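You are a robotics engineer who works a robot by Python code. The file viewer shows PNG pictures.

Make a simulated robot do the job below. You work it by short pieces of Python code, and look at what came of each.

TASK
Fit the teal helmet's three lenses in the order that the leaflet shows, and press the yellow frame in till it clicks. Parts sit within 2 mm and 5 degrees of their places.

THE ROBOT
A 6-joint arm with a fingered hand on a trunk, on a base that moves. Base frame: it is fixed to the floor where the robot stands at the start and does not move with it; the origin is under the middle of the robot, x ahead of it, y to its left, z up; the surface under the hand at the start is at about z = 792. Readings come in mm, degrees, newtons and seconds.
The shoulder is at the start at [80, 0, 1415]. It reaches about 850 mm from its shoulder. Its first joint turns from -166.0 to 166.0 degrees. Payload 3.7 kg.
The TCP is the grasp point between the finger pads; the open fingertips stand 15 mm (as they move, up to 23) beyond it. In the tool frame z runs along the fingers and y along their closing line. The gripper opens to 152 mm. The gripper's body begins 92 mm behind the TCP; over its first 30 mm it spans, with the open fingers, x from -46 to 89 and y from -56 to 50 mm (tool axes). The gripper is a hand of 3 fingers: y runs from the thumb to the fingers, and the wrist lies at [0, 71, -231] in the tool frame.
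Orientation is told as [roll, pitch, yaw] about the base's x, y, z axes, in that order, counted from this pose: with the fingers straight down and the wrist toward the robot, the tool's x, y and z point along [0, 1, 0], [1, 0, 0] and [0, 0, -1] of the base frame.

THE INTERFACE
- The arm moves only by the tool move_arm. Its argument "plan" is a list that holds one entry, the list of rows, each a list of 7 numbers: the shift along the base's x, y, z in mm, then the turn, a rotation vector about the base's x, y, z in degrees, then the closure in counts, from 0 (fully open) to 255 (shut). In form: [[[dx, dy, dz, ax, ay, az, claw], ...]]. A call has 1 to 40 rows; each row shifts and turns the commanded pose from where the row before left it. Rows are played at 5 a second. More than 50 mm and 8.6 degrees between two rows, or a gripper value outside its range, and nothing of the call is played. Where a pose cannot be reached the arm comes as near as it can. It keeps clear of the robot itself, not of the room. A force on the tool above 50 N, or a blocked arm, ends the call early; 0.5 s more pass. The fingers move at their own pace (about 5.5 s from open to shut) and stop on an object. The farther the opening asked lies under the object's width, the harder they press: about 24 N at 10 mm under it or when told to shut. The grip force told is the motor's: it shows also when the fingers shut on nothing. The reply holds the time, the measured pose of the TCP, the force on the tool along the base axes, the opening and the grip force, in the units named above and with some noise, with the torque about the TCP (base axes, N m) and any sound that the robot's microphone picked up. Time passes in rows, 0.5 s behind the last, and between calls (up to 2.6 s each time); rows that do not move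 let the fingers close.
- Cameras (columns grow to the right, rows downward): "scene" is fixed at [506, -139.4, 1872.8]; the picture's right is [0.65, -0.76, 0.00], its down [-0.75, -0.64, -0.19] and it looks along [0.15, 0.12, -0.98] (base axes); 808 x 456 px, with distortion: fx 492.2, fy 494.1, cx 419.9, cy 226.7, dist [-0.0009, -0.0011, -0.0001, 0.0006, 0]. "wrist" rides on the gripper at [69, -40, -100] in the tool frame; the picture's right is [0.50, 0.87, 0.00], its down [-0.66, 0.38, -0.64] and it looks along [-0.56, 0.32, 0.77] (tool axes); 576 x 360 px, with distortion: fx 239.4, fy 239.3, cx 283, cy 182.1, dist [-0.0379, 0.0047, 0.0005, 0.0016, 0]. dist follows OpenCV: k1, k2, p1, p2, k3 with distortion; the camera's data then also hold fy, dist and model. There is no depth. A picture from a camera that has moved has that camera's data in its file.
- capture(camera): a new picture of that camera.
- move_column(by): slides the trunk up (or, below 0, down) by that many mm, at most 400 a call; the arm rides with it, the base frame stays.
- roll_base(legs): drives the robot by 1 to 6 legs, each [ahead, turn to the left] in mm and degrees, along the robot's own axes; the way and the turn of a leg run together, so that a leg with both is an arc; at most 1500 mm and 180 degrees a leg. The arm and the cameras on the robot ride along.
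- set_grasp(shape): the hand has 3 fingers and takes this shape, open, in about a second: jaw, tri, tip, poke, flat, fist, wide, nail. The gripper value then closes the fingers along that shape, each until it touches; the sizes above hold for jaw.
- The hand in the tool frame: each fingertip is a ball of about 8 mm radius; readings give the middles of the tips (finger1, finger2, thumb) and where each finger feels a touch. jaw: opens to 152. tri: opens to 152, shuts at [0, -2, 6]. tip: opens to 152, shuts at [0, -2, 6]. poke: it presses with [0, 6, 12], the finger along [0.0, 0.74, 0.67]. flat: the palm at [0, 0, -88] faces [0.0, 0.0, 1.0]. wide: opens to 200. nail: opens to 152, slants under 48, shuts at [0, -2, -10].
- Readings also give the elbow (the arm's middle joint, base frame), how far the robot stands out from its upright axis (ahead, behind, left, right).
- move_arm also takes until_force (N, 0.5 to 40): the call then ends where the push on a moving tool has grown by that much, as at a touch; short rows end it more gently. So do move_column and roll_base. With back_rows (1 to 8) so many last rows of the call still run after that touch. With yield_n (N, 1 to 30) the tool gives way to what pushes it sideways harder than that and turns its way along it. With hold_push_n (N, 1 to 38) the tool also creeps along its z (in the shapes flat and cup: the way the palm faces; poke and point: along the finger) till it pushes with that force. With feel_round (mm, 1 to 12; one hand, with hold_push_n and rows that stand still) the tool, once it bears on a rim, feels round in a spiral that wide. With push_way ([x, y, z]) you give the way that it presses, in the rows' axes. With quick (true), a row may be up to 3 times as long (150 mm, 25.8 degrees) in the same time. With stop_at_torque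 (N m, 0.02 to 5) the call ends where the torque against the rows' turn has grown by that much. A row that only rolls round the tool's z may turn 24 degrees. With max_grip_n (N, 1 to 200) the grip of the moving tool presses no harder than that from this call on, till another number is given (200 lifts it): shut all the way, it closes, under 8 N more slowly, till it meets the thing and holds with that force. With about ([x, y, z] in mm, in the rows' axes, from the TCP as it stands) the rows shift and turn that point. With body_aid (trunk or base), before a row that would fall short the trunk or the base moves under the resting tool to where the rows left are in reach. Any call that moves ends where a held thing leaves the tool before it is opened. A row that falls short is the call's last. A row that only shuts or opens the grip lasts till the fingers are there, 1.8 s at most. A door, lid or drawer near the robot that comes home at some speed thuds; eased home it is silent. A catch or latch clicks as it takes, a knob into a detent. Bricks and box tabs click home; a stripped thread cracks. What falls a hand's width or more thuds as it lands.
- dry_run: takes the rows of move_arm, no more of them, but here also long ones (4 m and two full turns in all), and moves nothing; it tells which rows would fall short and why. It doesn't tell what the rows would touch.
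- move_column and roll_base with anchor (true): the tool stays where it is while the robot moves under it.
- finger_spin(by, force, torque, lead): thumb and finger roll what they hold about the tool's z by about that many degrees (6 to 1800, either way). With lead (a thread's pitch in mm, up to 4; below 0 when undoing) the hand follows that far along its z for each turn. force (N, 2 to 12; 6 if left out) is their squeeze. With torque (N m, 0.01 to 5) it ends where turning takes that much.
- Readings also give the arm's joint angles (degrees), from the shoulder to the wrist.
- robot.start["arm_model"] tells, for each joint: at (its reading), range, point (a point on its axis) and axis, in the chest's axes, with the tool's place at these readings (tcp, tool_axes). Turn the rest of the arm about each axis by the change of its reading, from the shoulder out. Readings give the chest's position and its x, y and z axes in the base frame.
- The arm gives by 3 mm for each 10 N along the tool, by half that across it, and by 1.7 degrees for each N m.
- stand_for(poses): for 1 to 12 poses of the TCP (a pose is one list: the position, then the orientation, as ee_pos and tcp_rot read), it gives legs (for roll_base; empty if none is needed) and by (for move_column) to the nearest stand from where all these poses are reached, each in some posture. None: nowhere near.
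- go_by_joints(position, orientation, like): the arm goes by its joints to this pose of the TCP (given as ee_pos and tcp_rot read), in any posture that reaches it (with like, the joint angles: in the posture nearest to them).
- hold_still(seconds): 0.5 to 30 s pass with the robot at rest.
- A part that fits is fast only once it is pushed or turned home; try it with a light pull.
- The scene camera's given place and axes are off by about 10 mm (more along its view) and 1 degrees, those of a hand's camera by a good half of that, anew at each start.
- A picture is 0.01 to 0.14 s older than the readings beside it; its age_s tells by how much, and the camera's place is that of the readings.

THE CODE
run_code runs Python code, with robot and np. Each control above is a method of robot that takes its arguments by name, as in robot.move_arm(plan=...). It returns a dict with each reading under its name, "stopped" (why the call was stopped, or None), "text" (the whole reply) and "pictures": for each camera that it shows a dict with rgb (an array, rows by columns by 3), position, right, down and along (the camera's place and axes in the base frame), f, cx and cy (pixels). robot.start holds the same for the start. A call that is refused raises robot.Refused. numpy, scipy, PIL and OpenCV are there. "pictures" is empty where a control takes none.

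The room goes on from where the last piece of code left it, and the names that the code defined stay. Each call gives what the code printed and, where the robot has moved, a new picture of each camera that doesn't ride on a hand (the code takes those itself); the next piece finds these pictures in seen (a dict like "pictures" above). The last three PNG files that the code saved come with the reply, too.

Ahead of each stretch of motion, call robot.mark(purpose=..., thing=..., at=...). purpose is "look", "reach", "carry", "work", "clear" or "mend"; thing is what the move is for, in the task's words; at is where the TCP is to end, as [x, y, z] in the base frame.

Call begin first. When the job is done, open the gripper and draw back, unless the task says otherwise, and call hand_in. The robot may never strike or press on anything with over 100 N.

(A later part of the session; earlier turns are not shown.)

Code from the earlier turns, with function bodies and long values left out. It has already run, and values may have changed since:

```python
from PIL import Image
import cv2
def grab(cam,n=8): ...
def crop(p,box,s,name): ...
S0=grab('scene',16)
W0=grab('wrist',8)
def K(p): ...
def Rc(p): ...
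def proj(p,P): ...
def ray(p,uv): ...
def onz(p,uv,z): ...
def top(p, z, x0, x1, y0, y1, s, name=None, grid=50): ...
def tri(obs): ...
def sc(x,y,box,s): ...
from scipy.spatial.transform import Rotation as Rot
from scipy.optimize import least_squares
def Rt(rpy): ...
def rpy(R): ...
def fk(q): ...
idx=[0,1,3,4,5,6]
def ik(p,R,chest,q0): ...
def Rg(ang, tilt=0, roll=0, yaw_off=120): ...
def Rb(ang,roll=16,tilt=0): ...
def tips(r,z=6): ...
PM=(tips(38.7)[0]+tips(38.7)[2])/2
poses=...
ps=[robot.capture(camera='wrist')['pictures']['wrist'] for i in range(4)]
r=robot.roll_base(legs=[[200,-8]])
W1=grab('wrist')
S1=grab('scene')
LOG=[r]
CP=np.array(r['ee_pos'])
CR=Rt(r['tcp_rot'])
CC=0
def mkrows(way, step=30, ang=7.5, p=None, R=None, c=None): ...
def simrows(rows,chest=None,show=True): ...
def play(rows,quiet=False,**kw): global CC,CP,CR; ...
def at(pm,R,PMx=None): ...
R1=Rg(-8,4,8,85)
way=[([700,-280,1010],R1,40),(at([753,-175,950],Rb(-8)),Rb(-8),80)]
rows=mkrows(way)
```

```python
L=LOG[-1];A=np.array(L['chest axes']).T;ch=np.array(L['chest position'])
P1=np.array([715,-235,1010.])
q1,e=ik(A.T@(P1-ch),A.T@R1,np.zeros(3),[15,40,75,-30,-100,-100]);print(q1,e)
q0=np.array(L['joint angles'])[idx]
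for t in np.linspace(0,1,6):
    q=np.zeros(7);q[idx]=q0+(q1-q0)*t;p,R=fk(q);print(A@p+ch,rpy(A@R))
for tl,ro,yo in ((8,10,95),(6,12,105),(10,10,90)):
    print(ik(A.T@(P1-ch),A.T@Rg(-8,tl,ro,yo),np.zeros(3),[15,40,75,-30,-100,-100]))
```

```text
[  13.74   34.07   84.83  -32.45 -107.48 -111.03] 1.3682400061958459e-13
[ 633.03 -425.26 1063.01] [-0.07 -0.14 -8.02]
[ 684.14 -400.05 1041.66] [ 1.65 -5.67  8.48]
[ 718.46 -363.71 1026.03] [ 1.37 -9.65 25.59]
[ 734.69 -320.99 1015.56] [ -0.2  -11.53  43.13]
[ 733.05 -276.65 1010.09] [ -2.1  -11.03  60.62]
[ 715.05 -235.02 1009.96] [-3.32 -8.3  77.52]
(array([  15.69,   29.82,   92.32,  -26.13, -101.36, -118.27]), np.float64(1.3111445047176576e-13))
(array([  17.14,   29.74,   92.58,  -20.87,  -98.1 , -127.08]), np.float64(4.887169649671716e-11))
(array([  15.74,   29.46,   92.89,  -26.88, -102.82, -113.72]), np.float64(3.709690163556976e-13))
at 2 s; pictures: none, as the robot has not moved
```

```python
R1=Rg(-8,6,8,88)
robot.mark(purpose='reach',thing='white lens',at=P1.tolist())
r=robot.go_by_joints(position=P1.tolist(),orientation=rpy(R1).tolist(),like=[14,33,0,87,-30,-105,-113]);LOG.append(r)
print(r['text'])
CP=P1.copy();CR=R1.copy()
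W2=grab('wrist');W2['r']=r;crop(W2,(0,0,576,360),3,'a.png')
```

```text
clock: 4.8
ee_pos: [715.5, -233.9, 1009.8]
tcp_rot: [-5.9, -8.2, 80.9]
force: [-0.5, 1.0, -0.1]
torque: [0.02, -0.01, -0.03]
width: 151.9
finger_force: 0.1
shape: jaw
fingertips: [[72.5, 42.9, 5.4], [-72.8, 42.2, 6.0], [-0.5, -84.1, 6.8]]
joint angles: [14.0, 31.5, 0.0, 89.6, -31.0, -105.7, -113.1]
elbow: [468.8, -103.0, 1143.8]
trunk travel left (down, up): [-775.0, 65.0]
robot x, y, heading: [199.3, -14.3, -8.0]
stands out: [627.0, 268.0, 304.0, 304.0]
chest position: [199.6, -13.8, 1414.5]
chest axes: [[0.9903, -0.1393, 0.0], [0.1393, 0.9903, -0.0001], [0.0, 0.0001, 1.0]]
at 5 s; pictures: scene, a.png
```

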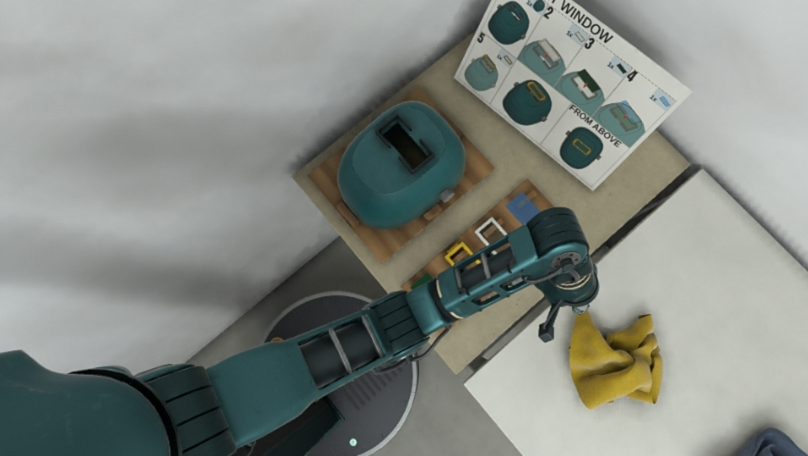

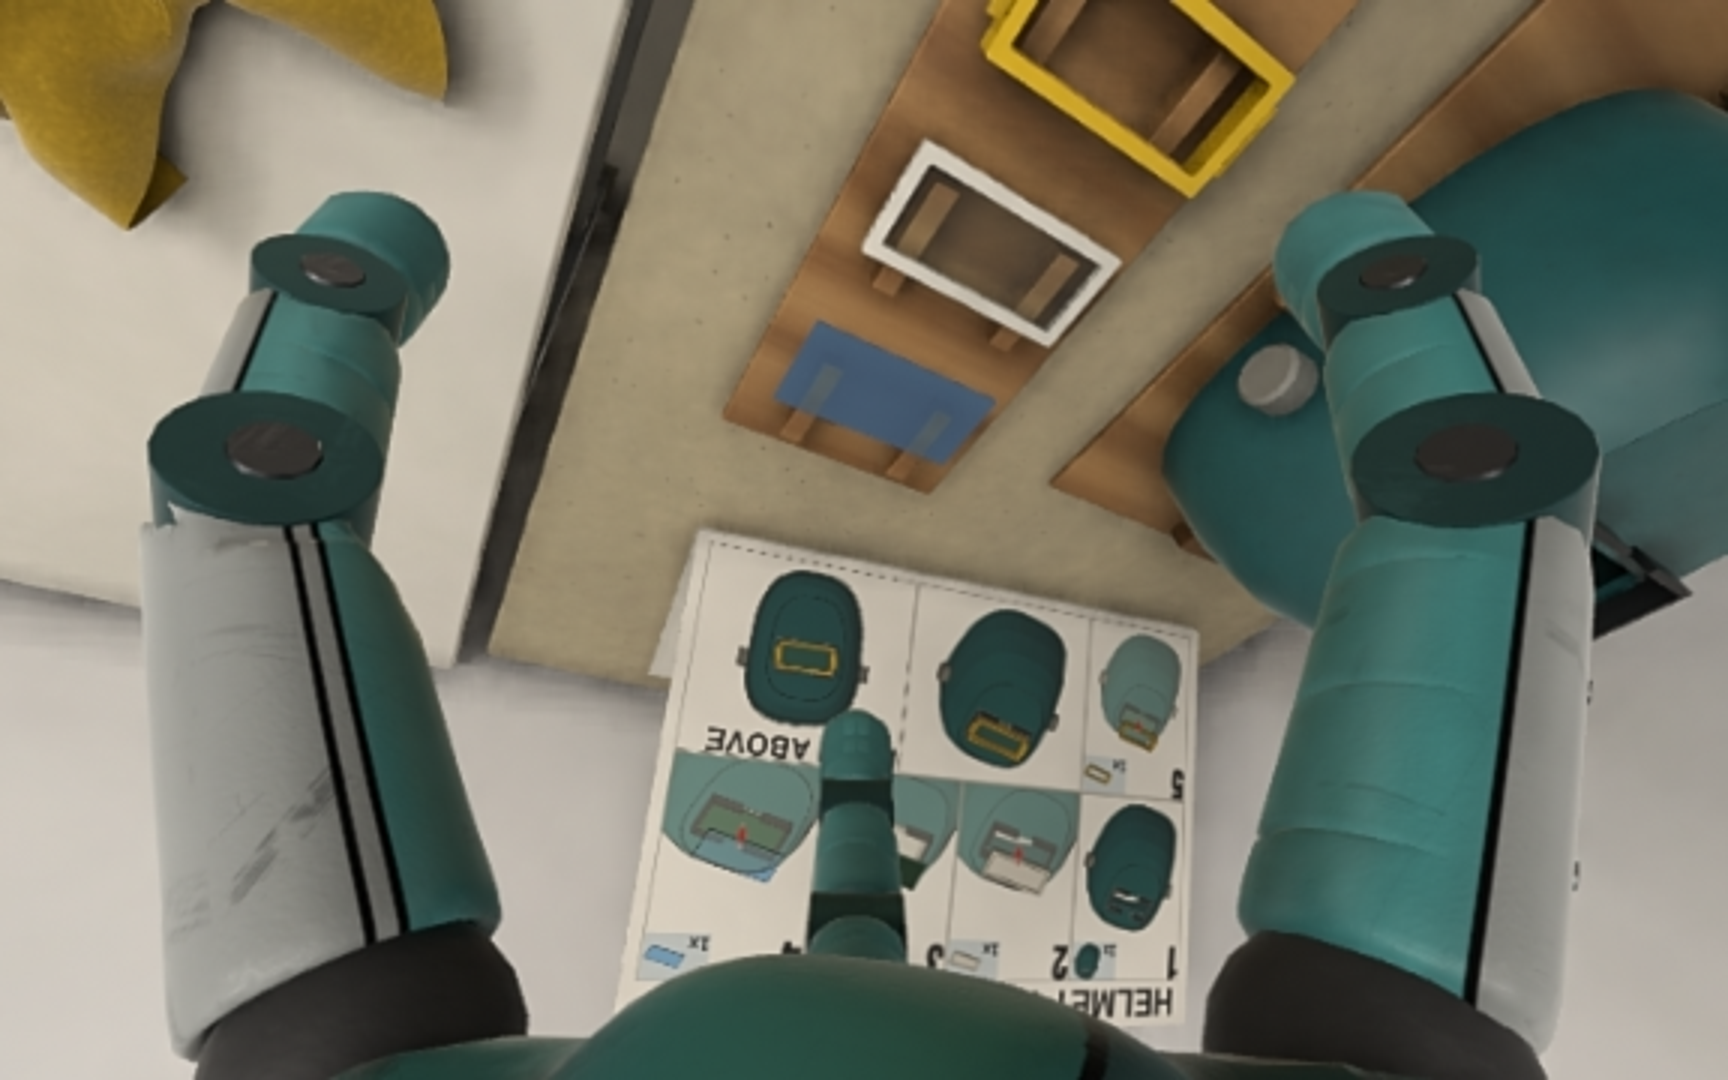

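```python
tgt=at([753,-175,985],Rb(-8))
rows=mkrows([(tgt,Rb(-8),90)]);simrows(rows)
robot.mark(purpose='reach',thing='white lens',at=tgt.tolist())
r=play(rows)
W3=grab('wrist');W3['r']=r;crop(W3,(0,0,576,360),3,'a.png')
```

```text
[ 719. -226. 1008.] [-7. -9. 88.] 10 [  14.   31.   90.  -28. -103. -117.] 0.0
[ 724. -218. 1007.] [-8. -9. 95.] 20 [  13.   30.   91.  -25. -100. -122.] 0.0
[ 728. -209. 1005.] [ -8.  -9. 102.] 30 [  13.   29.   92.  -22.  -97. -127.] 0.0
[ 733. -201. 1004.] [ -9.  -9. 108.] 40 [  13.   29.   93.  -19.  -95. -131.] 0.0
[ 737. -192. 1002.] [-10.  -9. 115.] 50 [  13.   28.   93.  -15.  -92. -136.] 0.0
[ 742. -184. 1001.] [-11.  -9. 122.] 60 [  13.   28.   93.  -11.  -90. -141.] 0.0
[ 746. -175.  999.] [-12.  -9. 129.] 70 [  13.   28.   92.   -7.  -88. -146.] 0.0
[ 751. -167.  998.] [-13.  -8. 136.] 80 [  13.   28.   92.   -3.  -86. -152.] 0.0
[ 755. -158.  996.] [-14.  -8. 143.] 90 [  13.   29.   90.    1.  -85. -157.] 0.0
clock: 7.1
ee_pos: [755.6, -158.5, 997.9]
tcp_rot: [-13.8, -7.9, 142.9]
force: [-0.5, -0.2, -0.1]
torque: [-0.01, -0.01, 0.01]
width: 102.2
finger_force: 0.9
shape: jaw
fingertips: [[50.5, 28.3, 5.7], [-49.6, 28.9, 6.0], [-0.5, -58.7, 6.3]]
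joint angles: [12.5, 28.4, 0.0, 90.8, 1.3, -84.9, -157.3]
elbow: [461.9, -93.5, 1129.4]
joints allow a turn about the tool's z of: [70.0, -10.0]
trunk travel left (down, up): [-775.0, 65.0]
robot x, y, heading: [199.3, -14.3, -8.0]
stands out: [648.0, 268.0, 304.0, 304.0]
chest position: [199.4, -13.9, 1414.5]
chest axes: [[0.9903, -0.1393, 0.0001], [0.1393, 0.9903, 0.0], [-0.0001, 0.0, 1.0]]
stopped None meas-cmd [ 0.24 -0.28  1.8 ] [-0.13  0.07 -0.05]
at 7 s; pictures: scene, a.png
```

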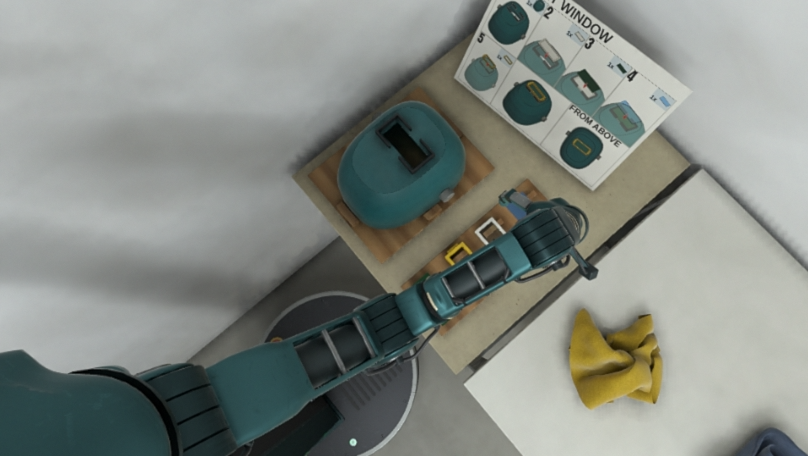

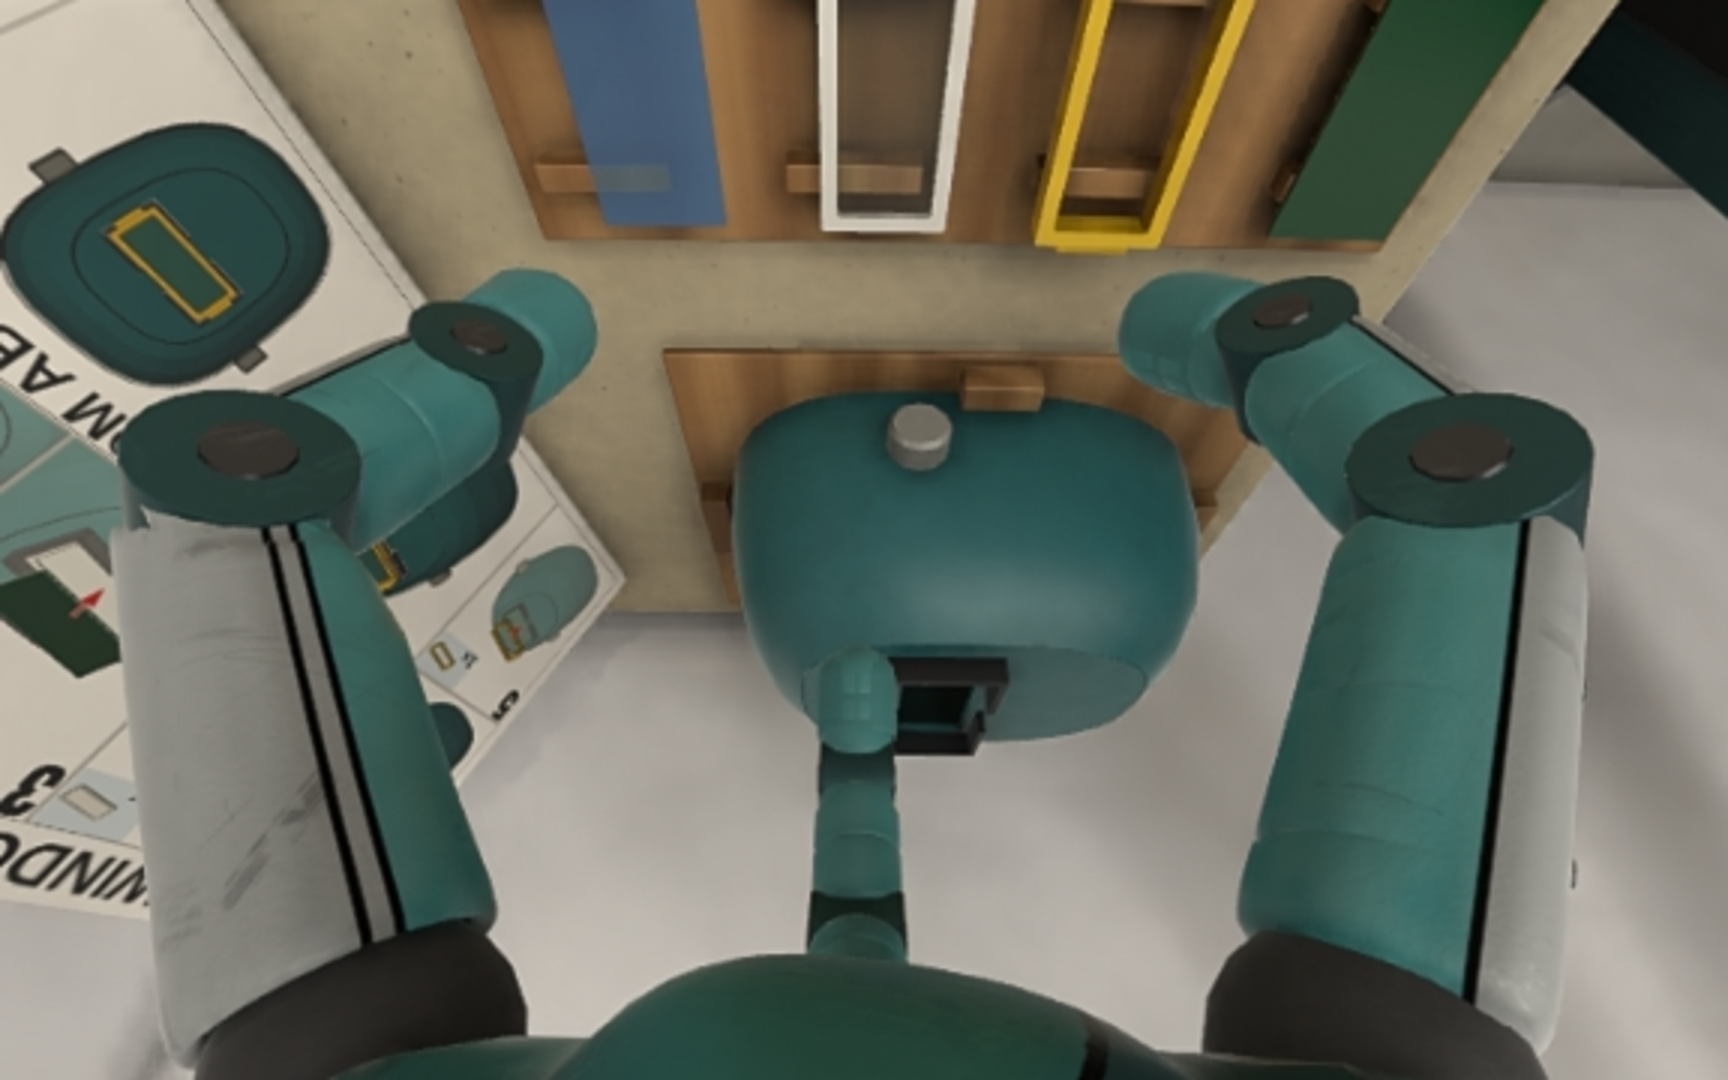

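```python
robot.mark(purpose='reach',thing='white lens',at=(CP+[0,0,-90]).tolist())
r=robot.move_column(by=-90);LOG.append(r);print(r['text'])
CP=CP+[0,0,-90]
W4=grab('wrist');W4['r']=r;crop(W4,(0,0,576,360),3,'a.png')
```

```text
clock: 8.7
ee_pos: [755.3, -159.8, 908.6]
tcp_rot: [-13.9, -7.9, 142.8]
force: [-0.4, -0.3, -0.5]
torque: [0.02, 0.01, -0.01]
width: 97.9
finger_force: 0.1
shape: jaw
fingertips: [[48.7, 28.3, 6.1], [-48.2, 29.3, 5.7], [-0.2, -57.6, 6.3]]
joint angles: [12.6, 28.6, 0.0, 90.7, 1.3, -85.0, -157.2]
elbow: [460.8, -94.4, 1043.4]
trunk travel left (down, up): [-685.0, 155.0]
robot x, y, heading: [199.3, -14.3, -8.0]
stands out: [649.0, 268.0, 304.0, 304.0]
chest position: [200.5, -13.5, 1324.0]
chest axes: [[0.9903, -0.1392, 0.0001], [0.1392, 0.9903, 0.0], [-0.0001, 0.0, 1.0]]
at 9 s; pictures: scene, a.png
```

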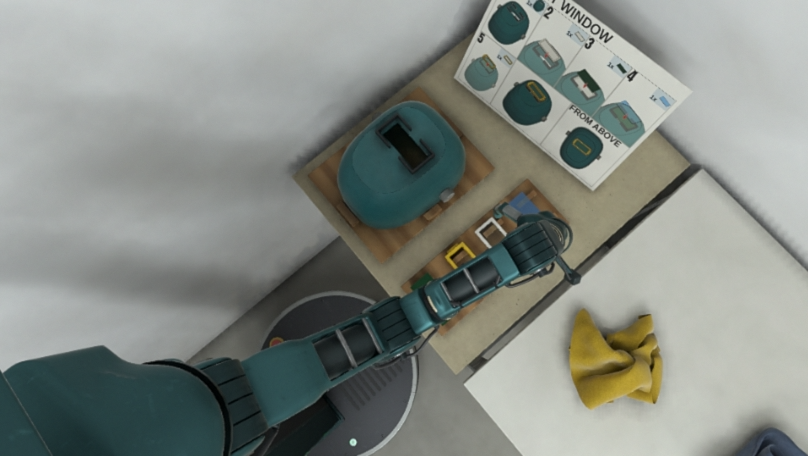

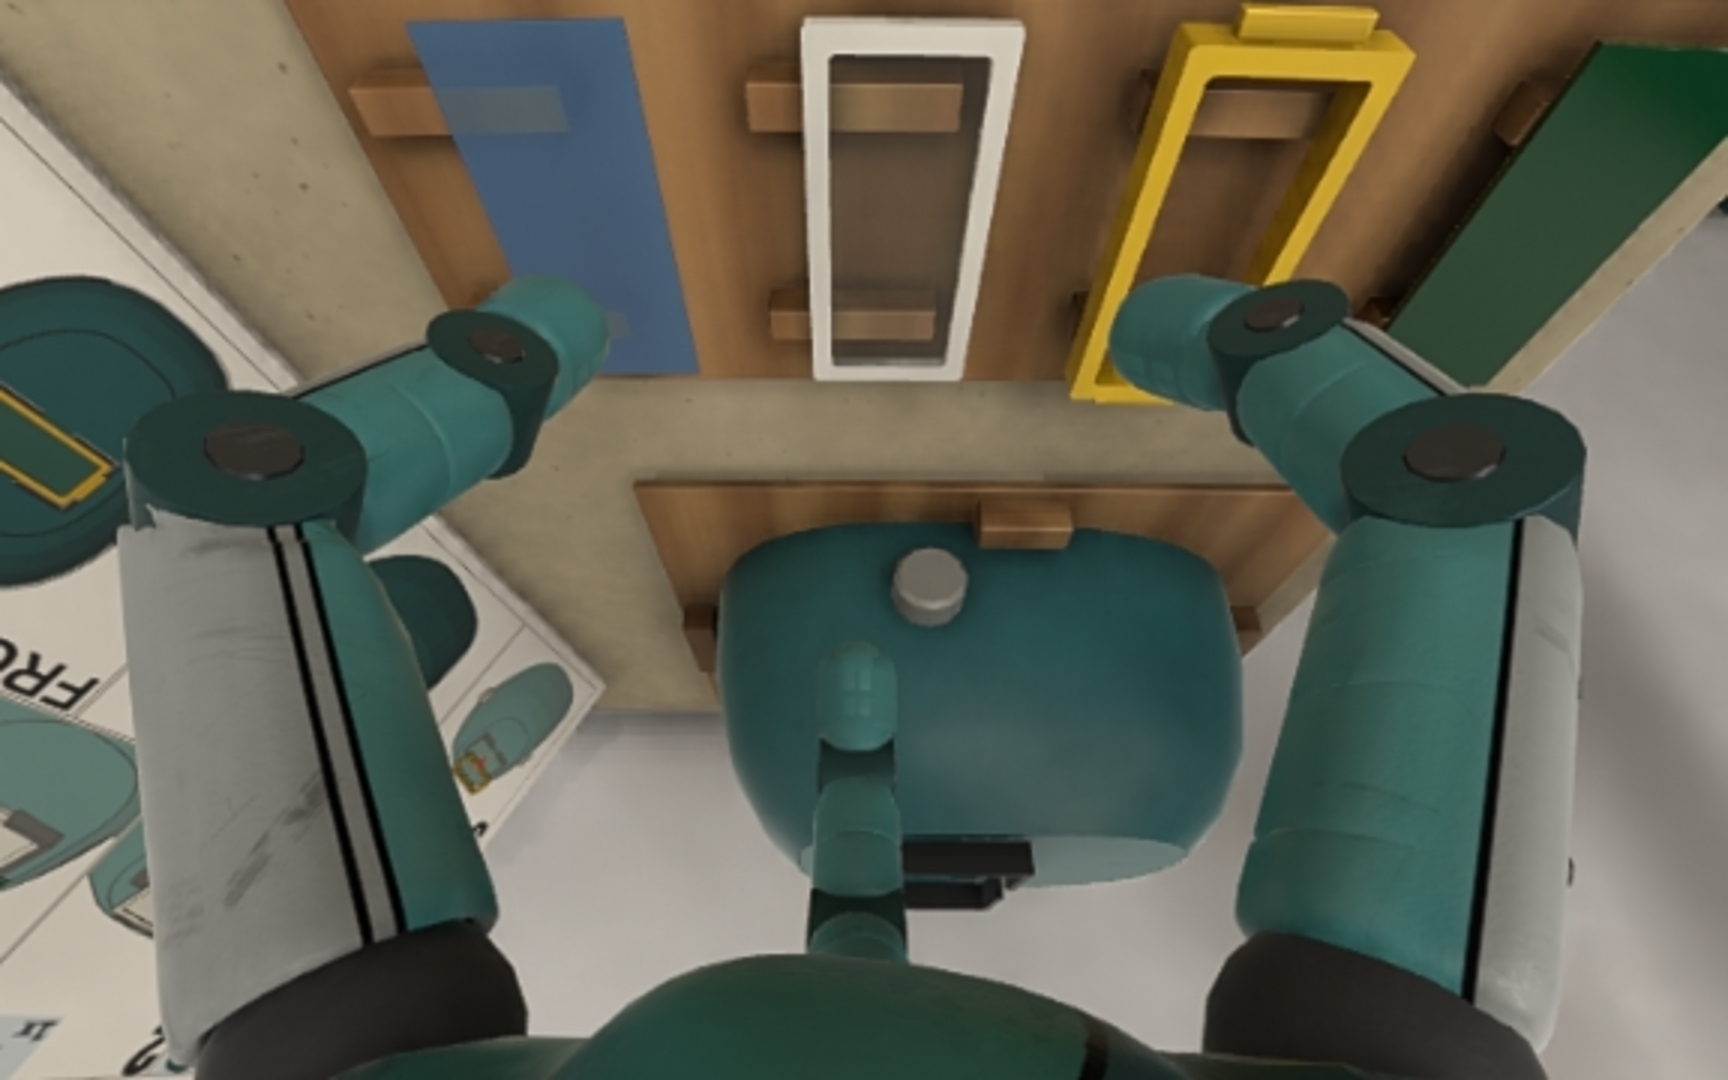

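```python
W0['r']=robot.start;W1['r']=LOG[0]
def u3(x,y): return sc(x,y,(0,0),3)
def u2(x,y): return sc(x,y,(0,0),2)
def sb(x,y): return sc(x,y,(390,165),6)
def sh(x,y): return sc(x,y,(300,75),5)
def sl(x,y): return sc(x,y,(445,0),5)
V={'W0':W0,'W1':W1,'W2':W2,'W3':W3,'W4':W4,'S0':S0}
OBS={
'wNR':{'W2':u3(925,139),'W4':u3(1025,28),'W0':u2(971,78),'S0':sb(703,626)},
'wNL':{'W2':u3(1122,261),'W3':u3(945,233),'W4':u3(961,381),'S0':sb(508,402)},
'wFL':{'W2':u3(1049,347),'W3':u3(822,231),'W4':u3(814,380),'S0':sb(612,311)},
'wFR':{'W2':u3(862,247),'W4':u3(801,26),'W0':u2(1004,129),'S0':sb(809,535)},
'bNR':{'W2':u3(820,320),'W4':u3(626,19),'W0':u2(1024,165),'S0':sb(893,463)},
'bNL':{'W2':u3(996,399),'W3':u3(727,226),'W4':u3(700,373),'S0':sb(694,247)},
'bFL':{'W2':u3(946,464),'W3':u3(607,224),'S0':sb(793,159)},
'bFR':{'W2':u3(774,398),'W4':u3(407,22),'W0':u2(1049,206),'S0':sb(991,376)},
'yFR':{'W2':u3(982,47),'W4':u3(1192,46),'S0':sb(636,686)},
'yFL':{'W2':u3(1191,198),'W3':u3(1033,246),'W4':u3(1070,399),'S0':sb(436,461)},
'yNL':{'W2':u3(1297,79),'W3':u3(1159,249),'S0':sb(329,553)},
'yNR':{'W4':u3(1415,53),'S0':sb(528,782)},
'gFL':{'W3':u3(1271,237),'S0':sb(225,646)},
'gNL':{'W3':u3(1393,240),'S0':sb(123,737)},
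'gFR':{'W4':u3(1602,44),'S0':sb(420,873)},
'rFR':{'W2':u3(724,414),'W0':u2(1030,235),'S0':sb(1076,350)},
'rFL':{'W2':u3(931,492),'W3':u3(546,239),'S0':sb(824,82)},
'rNL':{'W3':u3(1382,254),'S0':sb(66,732)},
'hFR':{'W2':u3(1051,485),'W3':u3(664,351),'W4':u3(635,486),'S0':sh(974,464)},
'lBR':{'W2':u3(699,529),'W0':u2(1092,280),'S0':sl(740,956)},
'lBL':{'W2':u3(1198,630),'W3':u3(627,580),'W4':u3(607,687),'S0':sl(45,388)},
'pNR':{'W2':u3(1692,593),'W3':u3(1008,679),'W4':u3(1034,873),'S0':sh(563,494)},
'pNL':{'W3':u3(976,754),'W4':u3(990,909),'S0':sh(378,283)},
'cloth':{'W2':u3(445,99),'W0':u2(599,338),'W1':u2(492,188)},
'cloth2':{'W2':u3(128,229),'W1':u2(771,276)},
'wt':{'W2':u3(454,667),'W1':u2(1122,308),'S0':np.array([702,168.])},
}
for k,o in OBS.items():
    w=[(V[v],uv) for v,uv in o.items() if v!='S0']
    if len(w)>1: print(k,*tri(w))
crop(W4,(120,0,360,140),7,'a.png');crop(W4,(340,0,576,140),7,'b.png');crop(W2,(230,0,450,170),7,'c.png')
```

```text
wNR [ 710.99 -189.68  797.75] [array([-0.6,  1.9]), array([1.3, 2.4]), array([-2. ,  0.3])]
wNL [726.9  -81.49 792.37] [array([-1.1, -0.5]), array([-0.4,  1.7]), array([ 0.8, -0.4])]
wFL [778.31 -88.64 791.51] [array([-1.3, -0.5]), array([-0.1,  2.1]), array([ 0.7, -0.5])]
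wFR [ 759.99 -197.39  800.17] [array([-0.8,  2.4]), array([2.5, 3.3]), array([-2.6,  0.2])]
bNR [ 797.82 -204.01  801.2 ] [array([-1.2,  1.5]), array([3., 5.]), array([-2.4,  0.4])]
bNL [818.26 -95.44 788.28] [array([-1., -0.]), array([0.1, 1.7]), array([ 0.8, -0.8])]
bFL [ 869.48 -101.46  786.35] [array([-1.7, -0.9]), array([0.9, 2.8])]
bFR [ 843.59 -212.26  805.42] [array([-0.9,  1.2]), array([4.1, 5.6]), array([-2.6,  0.7])]
yFR [ 673.64 -183.06  797.38] [array([0.4, 0.4]), array([ 0.3, -1. ])]
yFL [690.59 -75.94 800.75] [array([-1.1, -0.4]), array([-0.1,  1.6]), array([ 0.4, -0.5])]
yNL [639.19 -70.77 804.73] [array([-1.2, -0.7]), array([-0. ,  1.3])]
rFR [ 859.25 -231.7   804.23] [array([0.6, 0.2]), array([-0.6,  0.4])]
rFL [909.39 -88.69 767.61] [array([-1.5, -0.8]), array([0.8, 2.4])]
hFR [876.09 -19.75 773.24] [array([-1.6, -0.8]), array([0.3, 2.3]), array([ 0.6, -0.3])]
lBR [ 931.79 -227.88  818.84] [array([0.7, 0.3]), array([-0.9,  0.4])]
lBL [991.29 206.79 770.29] [array([-1.3, -0.6]), array([0.2, 1.8]), array([ 0.5, -0.6])]
pNR [708.1  113.24 930.84] [array([-19.8, -18.2]), array([ 0.9, 11.9]), array([0.3, 6.6])]
pNL [726.74 183.38 928.79] [array([-0.4,  0. ]), array([ 0.4, -0. ])]
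cloth [ 584.74 -345.48 1052.9 ] [array([ 847.7, 1110.6]), array([105. ,  48.1]), array([  -3.4, -158.1])]
cloth2 [ 833.95 -473.39  812.27] [array([0.2, 1.7]), array([-1. , -0.5])]
wt [1240.53 -381.21  754.3 ] [array([0.4, 1.6]), array([-2.8, -0.6])]
at 9 s; pictures: a.png, b.png, c.png
```

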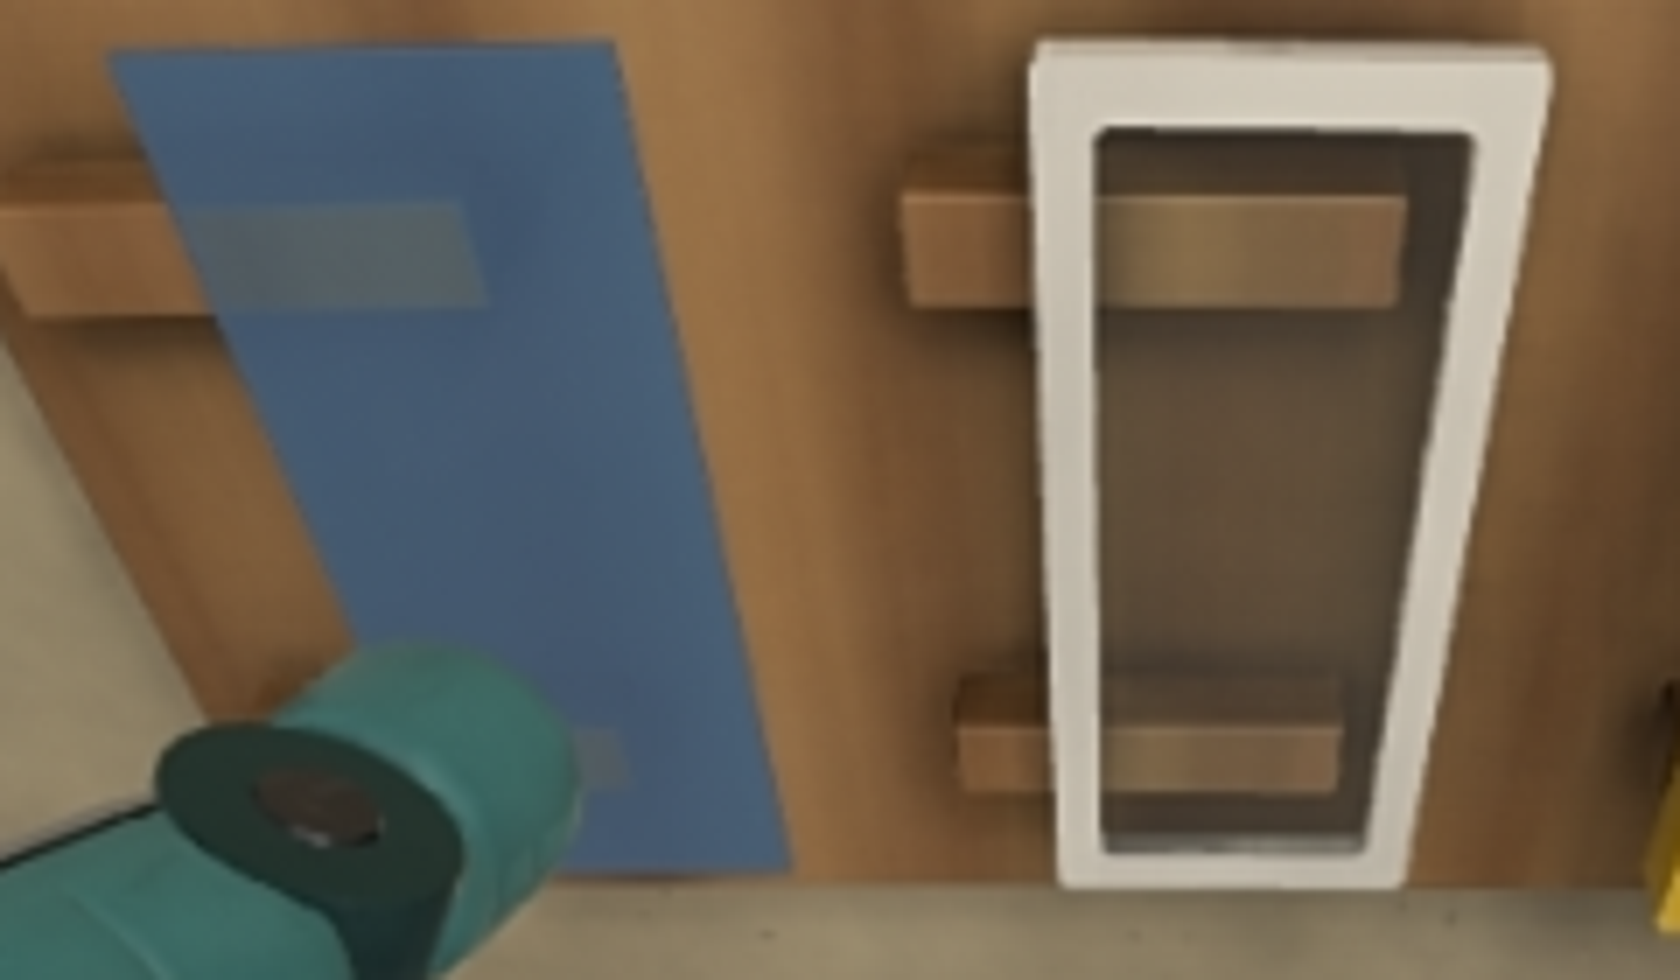

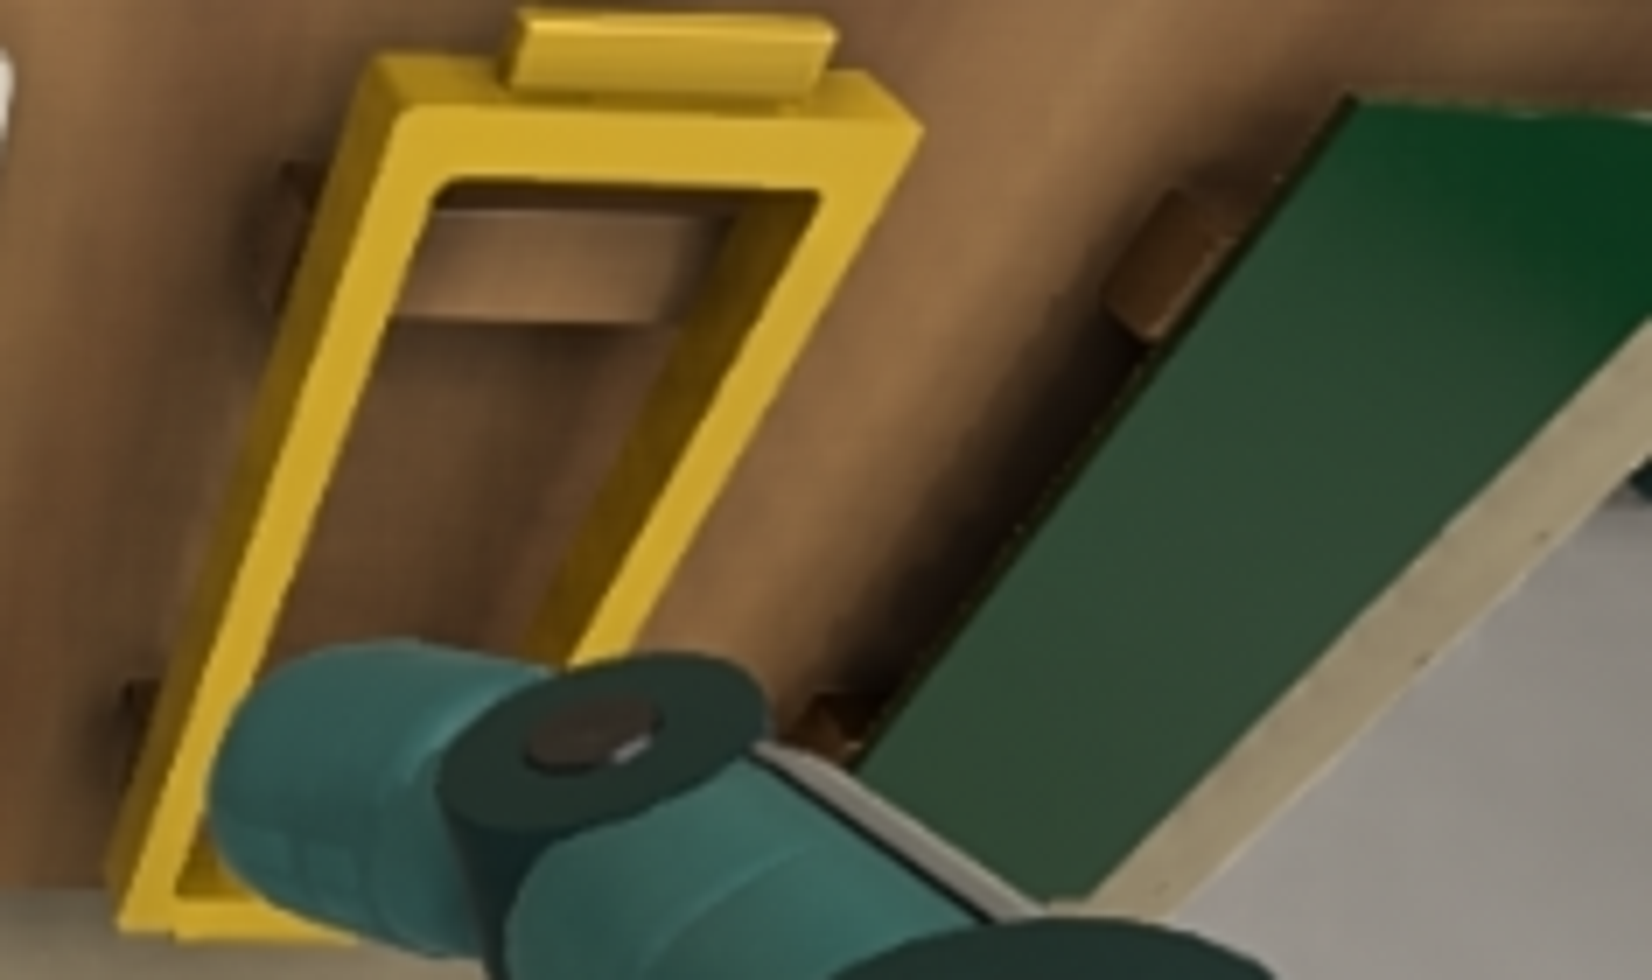

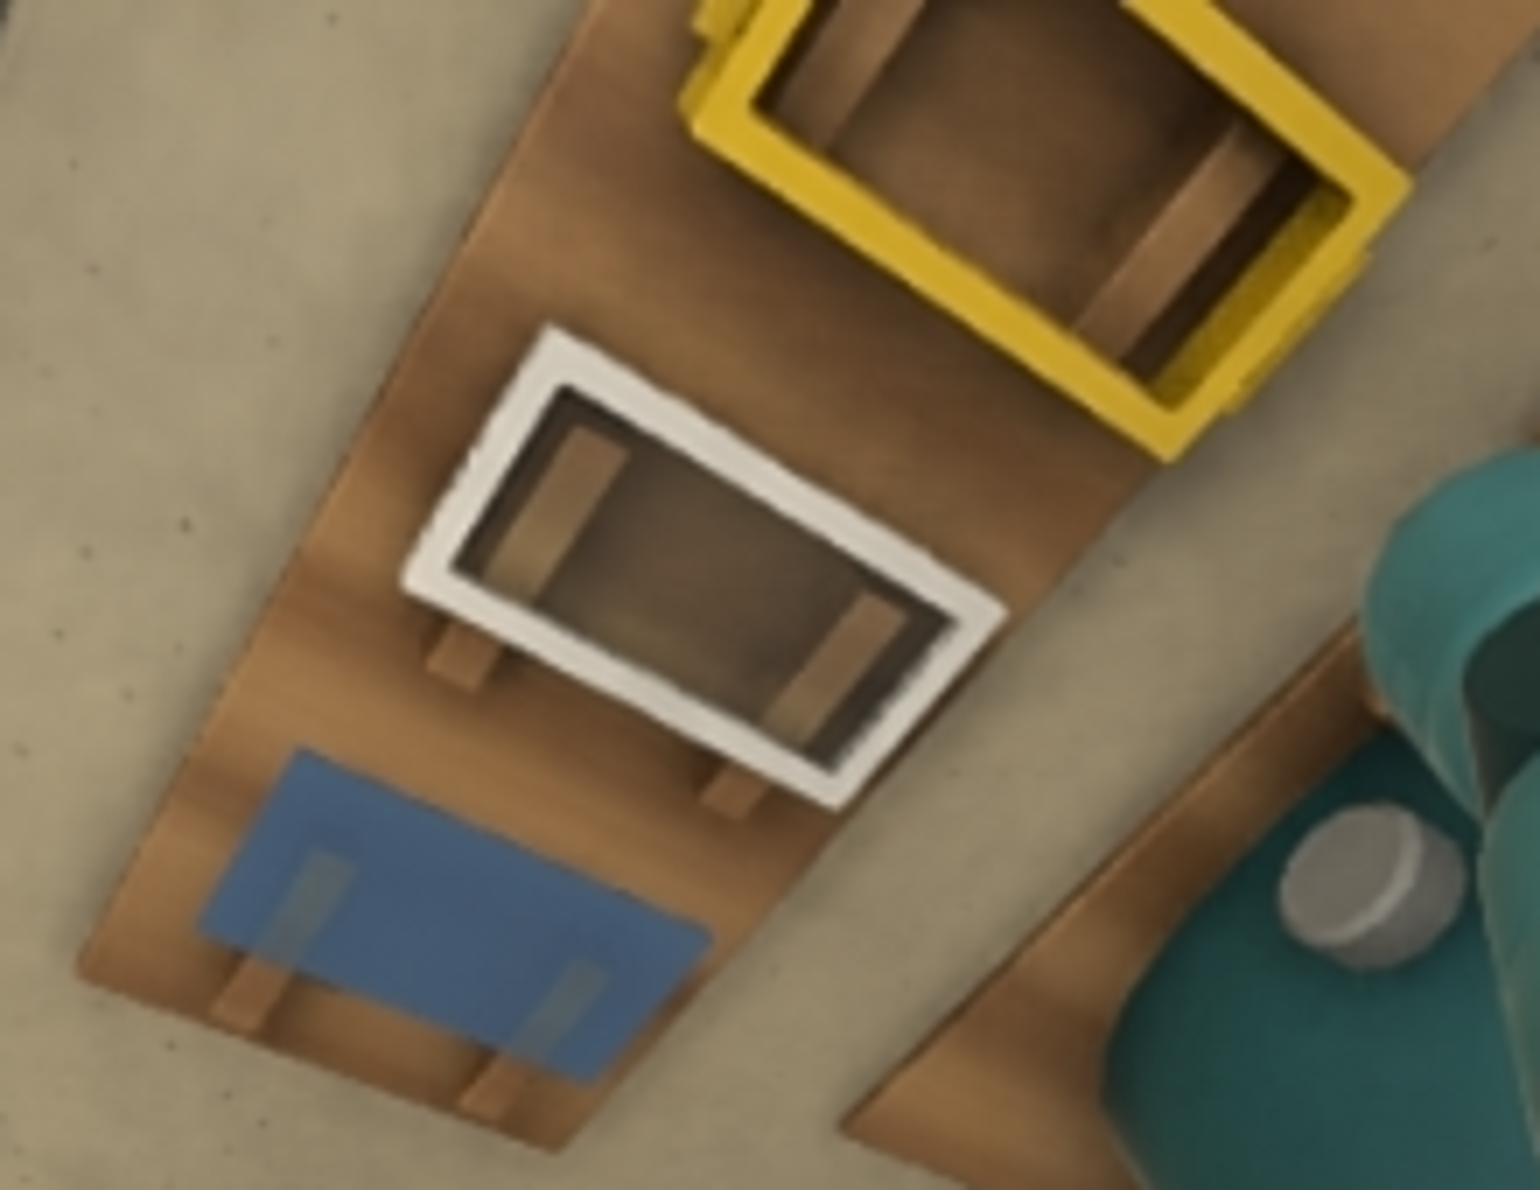

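```python
OBS['pNL']['W2']=OBS['pNR'].pop('W2');OBS.pop('cloth')
def a7(x,y): return sc(x,y,(120,0),7)
def b7(x,y): return sc(x,y,(340,0),7)
def c7(x,y): return sc(x,y,(230,0),7)
OBS['wNR'].update(W4=a7(1556,64),W2=c7(549,321));OBS['wFR'].update(W4=a7(1028,58),W2=c7(401,584));OBS['wFL'].update(W4=a7(1059,889),W2=c7(838,812));OBS['wNL'].update(W4=a7(1403,889),W2=c7(1011,610))
OBS['bNR'].update(W4=a7(616,46),W2=c7(301,746));OBS['bFR'].update(W4=a7(106,54),W2=c7(196,927));OBS['bNL'].update(W4=a7(794,872),W2=c7(716,932));OBS['bFL'].update(W2=c7(594,1086))
OBS['yFR'].update(W4=b7(402,106),W2=c7(690,126));OBS['yNR'].update(W4=b7(927,122));OBS['yFL'].update(W4=b7(116,931),W2=c7(1170,465));OBS['yNL'].update(W2=c7(1416,184))
OBS['wiNR']={'W4':a7(1477,132),'W2':c7(563,383)};OBS['wiFR']={'W4':a7(1094,127),'W2':c7(449,570)};OBS['wiFL']={'W4':a7(1101,855),'W2':c7(833,777)};OBS['wiNL']={'W4':a7(1363,855),'W2':c7(961,620)}
OBS['yiFR']={'W4':b7(441,178),'W2':c7(749,107)};OBS['yiFL']={'W4':b7(172,897),'W2':c7(1174,412)}
OBS['dot']={'W4':u3(304,187),'W2':c7(173,1045)}
OBS['dot2']={'W4':u3(283,68),'W2':u3(690,455)}
OBS.pop('dot');OBS.pop('dot2')
TIPO=[('W4',2,[a7(*q) for q in [(480,650),(530,680),(565,730),(580,785),(570,835)]]),
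      ('W4',0,[b7(*q) for q in [(300,660),(250,705),(220,760),(207,815),(220,860)]])]
def camc(p,x,dv=None):
    q=dict(p);R=Rc(p)
    q['position']=p['position']+R.T@x[:3]; R2=Rot.from_rotvec(np.radians(x[3:6])).as_matrix()@R
    if dv is not None:
        M=Rot.from_rotvec(np.radians(dv[3:])).as_matrix();t=np.array(p['r']['ee_pos'])
        q['position']=t+dv[:3]+M@(q['position']-t);R2=R2@M.T
    q['right'],q['down'],q['along']=R2
    return q
FLAT=[['wNR','wNL','wFL','wFR','wiNR','wiNL','wiFL','wiFR'],['bNR','bNL','bFL','bFR'],['yNR','yNL','yFL','yFR','yiFR','yiFL'],['gFL','gNL','gFR'],['rFR','rFL','rNL'],['lBR','lBL'],['pNR','pNL']]
def BA(usetips=True,verbose=True):
    ws=[v for v in V if v[0]=='W'];ks=list(OBS)
    P0=np.array([tri([(V[v],uv) for v,uv in OBS[k].items()])[0] for k in ks])
    def un(x):
        C={v:camc(V[v],x[:6],x[13+6*i:19+6*i]) for i,v in enumerate(ws)};C['S0']=camc(S0,x[6:12])
        return C,dict(zip(ks,x[13+6*len(ws):].reshape(-1,3)))
    def f(x):
        C,P=un(x);res=[x[:3]/6,x[3:6]/.7,x[6:9]/15,x[9:12]/1.2,[(x[12]-8)/.7]]
        for i,v in enumerate(ws): res.append(x[13+6*i:19+6*i]/np.array([.6,.6,.6,.1,.1,.1])/(3 if v=='W1' else 1))
        for v in C:
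            kk=[k for k in ks if v in OBS[k]]
            if kk: res.append(((proj(C[v],[P[k] for k in kk])-np.array([OBS[k][v] for k in kk]))/(.7 if v in('W0','W1') else .4)).ravel())
        for g in FLAT:
            z=np.array([P[k][2] for k in g if k in P]);res.append((z-z.mean())/.2)
        if usetips:
            for v,i,uv in TIPO:
                c=camc(V[v],x[:6]);rr=V[v]['r'];T=np.array(rr['ee_pos'])+Rt(rr['tcp_rot'])@rr['fingertips'][i]
                d=ray(c,uv);res.append((np.linalg.norm(np.cross(d,T-c['position']),axis=1)-x[12])/.8)
        return np.concatenate(res)
    x0=np.r_[np.zeros(12),8,np.zeros(6*len(ws)),P0.ravel()]
    s=least_squares(f,x0,loss='soft_l1',f_scale=2)
    sd=np.sqrt(np.diag(np.linalg.inv(s.jac.T@s.jac)))
    C,P=un(s.x)
    print('rms',np.sqrt(np.mean(s.fun**2)),'wrist',s.x[:6],sd[:6],'scene',s.x[6:12],'R',s.x[12])
    for i,v in enumerate(ws): print(v,s.x[13+6*i:19+6*i])
    if verbose:
        for j,k in enumerate(ks): print(k,P[k],sd[13+6*len(ws)+3*j:][:3],max(np.abs(proj(C[v],P[k])[0]-uv).max() for v,uv in OBS[k].items()).round(1))
    return s.x,C,P
x,C,P=BA(False,False);print(P['wNR'],P['wFL'])
x,C,P=BA(True)
```

```text
rms 0.5561762137176418 wrist [ 1.73 -0.05  0.27  0.25  0.59  0.42] [1.16 4.28 3.77 0.16 0.31 0.27] scene [ 2.33  0.47  4.32 -0.33  1.1   0.44] R 8.0
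W0 [ 0.04  0.05  0.1   0.01 -0.02 -0.04]
W1 [ 0.53  0.57  0.13  0.06 -0.03  0.15]
W2 [ 0.05 -0.33  0.31 -0.01 -0.04 -0.19]
W3 [-0.13  0.76 -0.24  0.09 -0.13  0.17]
W4 [-0.02 -0.46 -0.18 -0.16  0.08  0.02]
[ 711.88 -190.47  795.08] [779.96 -90.95 795.12]
rms 0.5650700564560743 wrist [ 0.16  5.2  -3.71  0.26  0.41  0.49] [0.56 0.84 1.45 0.15 0.23 0.19] scene [ 3.85 -0.76 -4.62 -0.33  1.16  0.61] R 8.14802923094806
W0 [ 0.12  0.09  0.16  0.02 -0.03 -0.04]
W1 [ 1.23  0.7   0.24  0.05 -0.03  0.19]
W2 [-0.03 -0.06  0.34 -0.01 -0.04 -0.2 ]
W3 [-0.12  0.56 -0.2   0.09 -0.14  0.16]
W4 [-0.11 -0.72 -0.33 -0.16  0.08  0.02]
wNR [ 712.84 -191.09  800.89] [0.58 0.83 2.01] 1.0
wNL [729.74 -83.75 800.91] [0.68 1.26 2.02] 0.2
wFL [780.85 -91.04 800.93] [0.79 1.4  2.02] 0.2
wFR [ 763.85 -198.54  800.94] [0.72 0.99 2.02] 0.2
bNR [ 804.19 -204.84  798.57] [0.97 1.16 2.26] 0.4
bNL [820.21 -97.9  798.57] [1.   1.61 2.26] 0.6
bFL [ 871.01 -105.18  798.56] [1.27 1.77 2.26] 0.4
bFR [ 854.95 -212.47  798.57] [1.31 1.37 2.26] 0.7
yFR [ 677.59 -185.65  808.8 ] [0.56 0.74 1.95] 0.2
yFL [693.88 -78.29 808.81] [0.68 1.17 1.95] 0.3
yNL [642.71 -70.87 808.82] [0.77 1.14 1.95] 0.3
yNR [ 627.   -178.27  808.78] [0.73 0.73 1.95] 0.2
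gFL [592.66 -64.09 799.45] [1.06 1.28 2.18] 0.1
gNL [541.22 -57.47 799.53] [1.36 1.4  2.18] 0.7
gFR [ 578.22 -170.78  799.41] [1.12 0.85 2.17] 0.5
rFR [ 886.71 -231.7   783.11] [1.75 1.58 2.48] 0.7
rFL [908.27 -93.96 783.14] [1.62 2.03 2.47] 0.5
rNL [530.74 -38.47 783.19] [1.47 1.58 2.47] 0.5
hFR [878.98 -21.17 781.79] [1.51 2.27 2.55] 0.5
lBR [ 982.25 -225.58  784.52] [2.22 2.02 2.74] 0.3
lBL [989.15 196.68 784.5 ] [2.73 3.92 2.74] 0.3
pNR [711.35  77.9  933.6 ] [1.38 2.15 1.85] 0.4
pNL [727.67 194.6  933.66] [1.94 2.74 1.87] 0.5
cloth2 [ 830.35 -472.65  827.18] [4.57 3.83 6.03] 0.4
wt [1180.17 -377.44  798.09] [4.13 3.07 3.34] 0.4
wiNR [ 720.59 -185.7   800.94] [0.59 0.87 2.02] 0.4
wiFR [ 758.49 -191.45  800.92] [0.69 0.99 2.02] 0.2
wiFL [773.59 -96.7  800.94] [0.8  1.4  2.02] 0.2
wiNL [735.29 -91.59 800.91] [0.71 1.29 2.02] 0.4
yiFR [ 672.21 -178.48  808.77] [0.56 0.75 1.95] 0.1
yiFL [686.25 -84.07 808.79] [0.68 1.17 1.95] 0.0
at 9 s; pictures: none, as the robot has not moved
```

```python
def circ(c,T,R=8,n=60):
    d=T-c['position'];D=np.linalg.norm(d);d=d/D;a=np.cross(d,[0,0,1.]);a/=np.linalg.norm(a);b=np.cross(d,a)
    t=np.linspace(0,2*np.pi,n)[:,None];rr=R*D/np.sqrt(D*D-R*R)
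    return T+rr*(np.cos(t)*a+np.sin(t)*b)
def tipsW(r): return np.array(r['ee_pos'])+(Rt(r['tcp_rot'])@np.array(r['fingertips']).T).T
def over(c,lines,box,s,name=None,gain=1,col=(255,0,0),gamma=1):
    a=(255*np.clip(c['rgb']*gain/255,0,1)**gamma).astype(np.uint8);x0,y0,x1,y1=box
    im=np.array(Image.fromarray(a[y0:y1,x0:x1]).resize(((x1-x0)*s,(y1-y0)*s),Image.BICUBIC))
    for L in lines:
        uv=(proj(c,L)-[x0,y0]+.5)*s-.5
        cv2.polylines(im,[np.round(uv*16).astype(np.int32)],False,col,1,cv2.LINE_AA,4)
    if name: Image.fromarray(im).save(name)
    return im
HE=x[:6].copy()
c=camc(W4,HE);over(c,[circ(c,T) for T in tipsW(W4['r'])],(130,75,460,270),5,'a.png')
c=camc(W1,HE);over(c,[circ(c,T) for T in tipsW(W1['r'])],(70,50,510,290),4,'b.png');
```

```text
at 9 s; pictures: a.png, b.png
```

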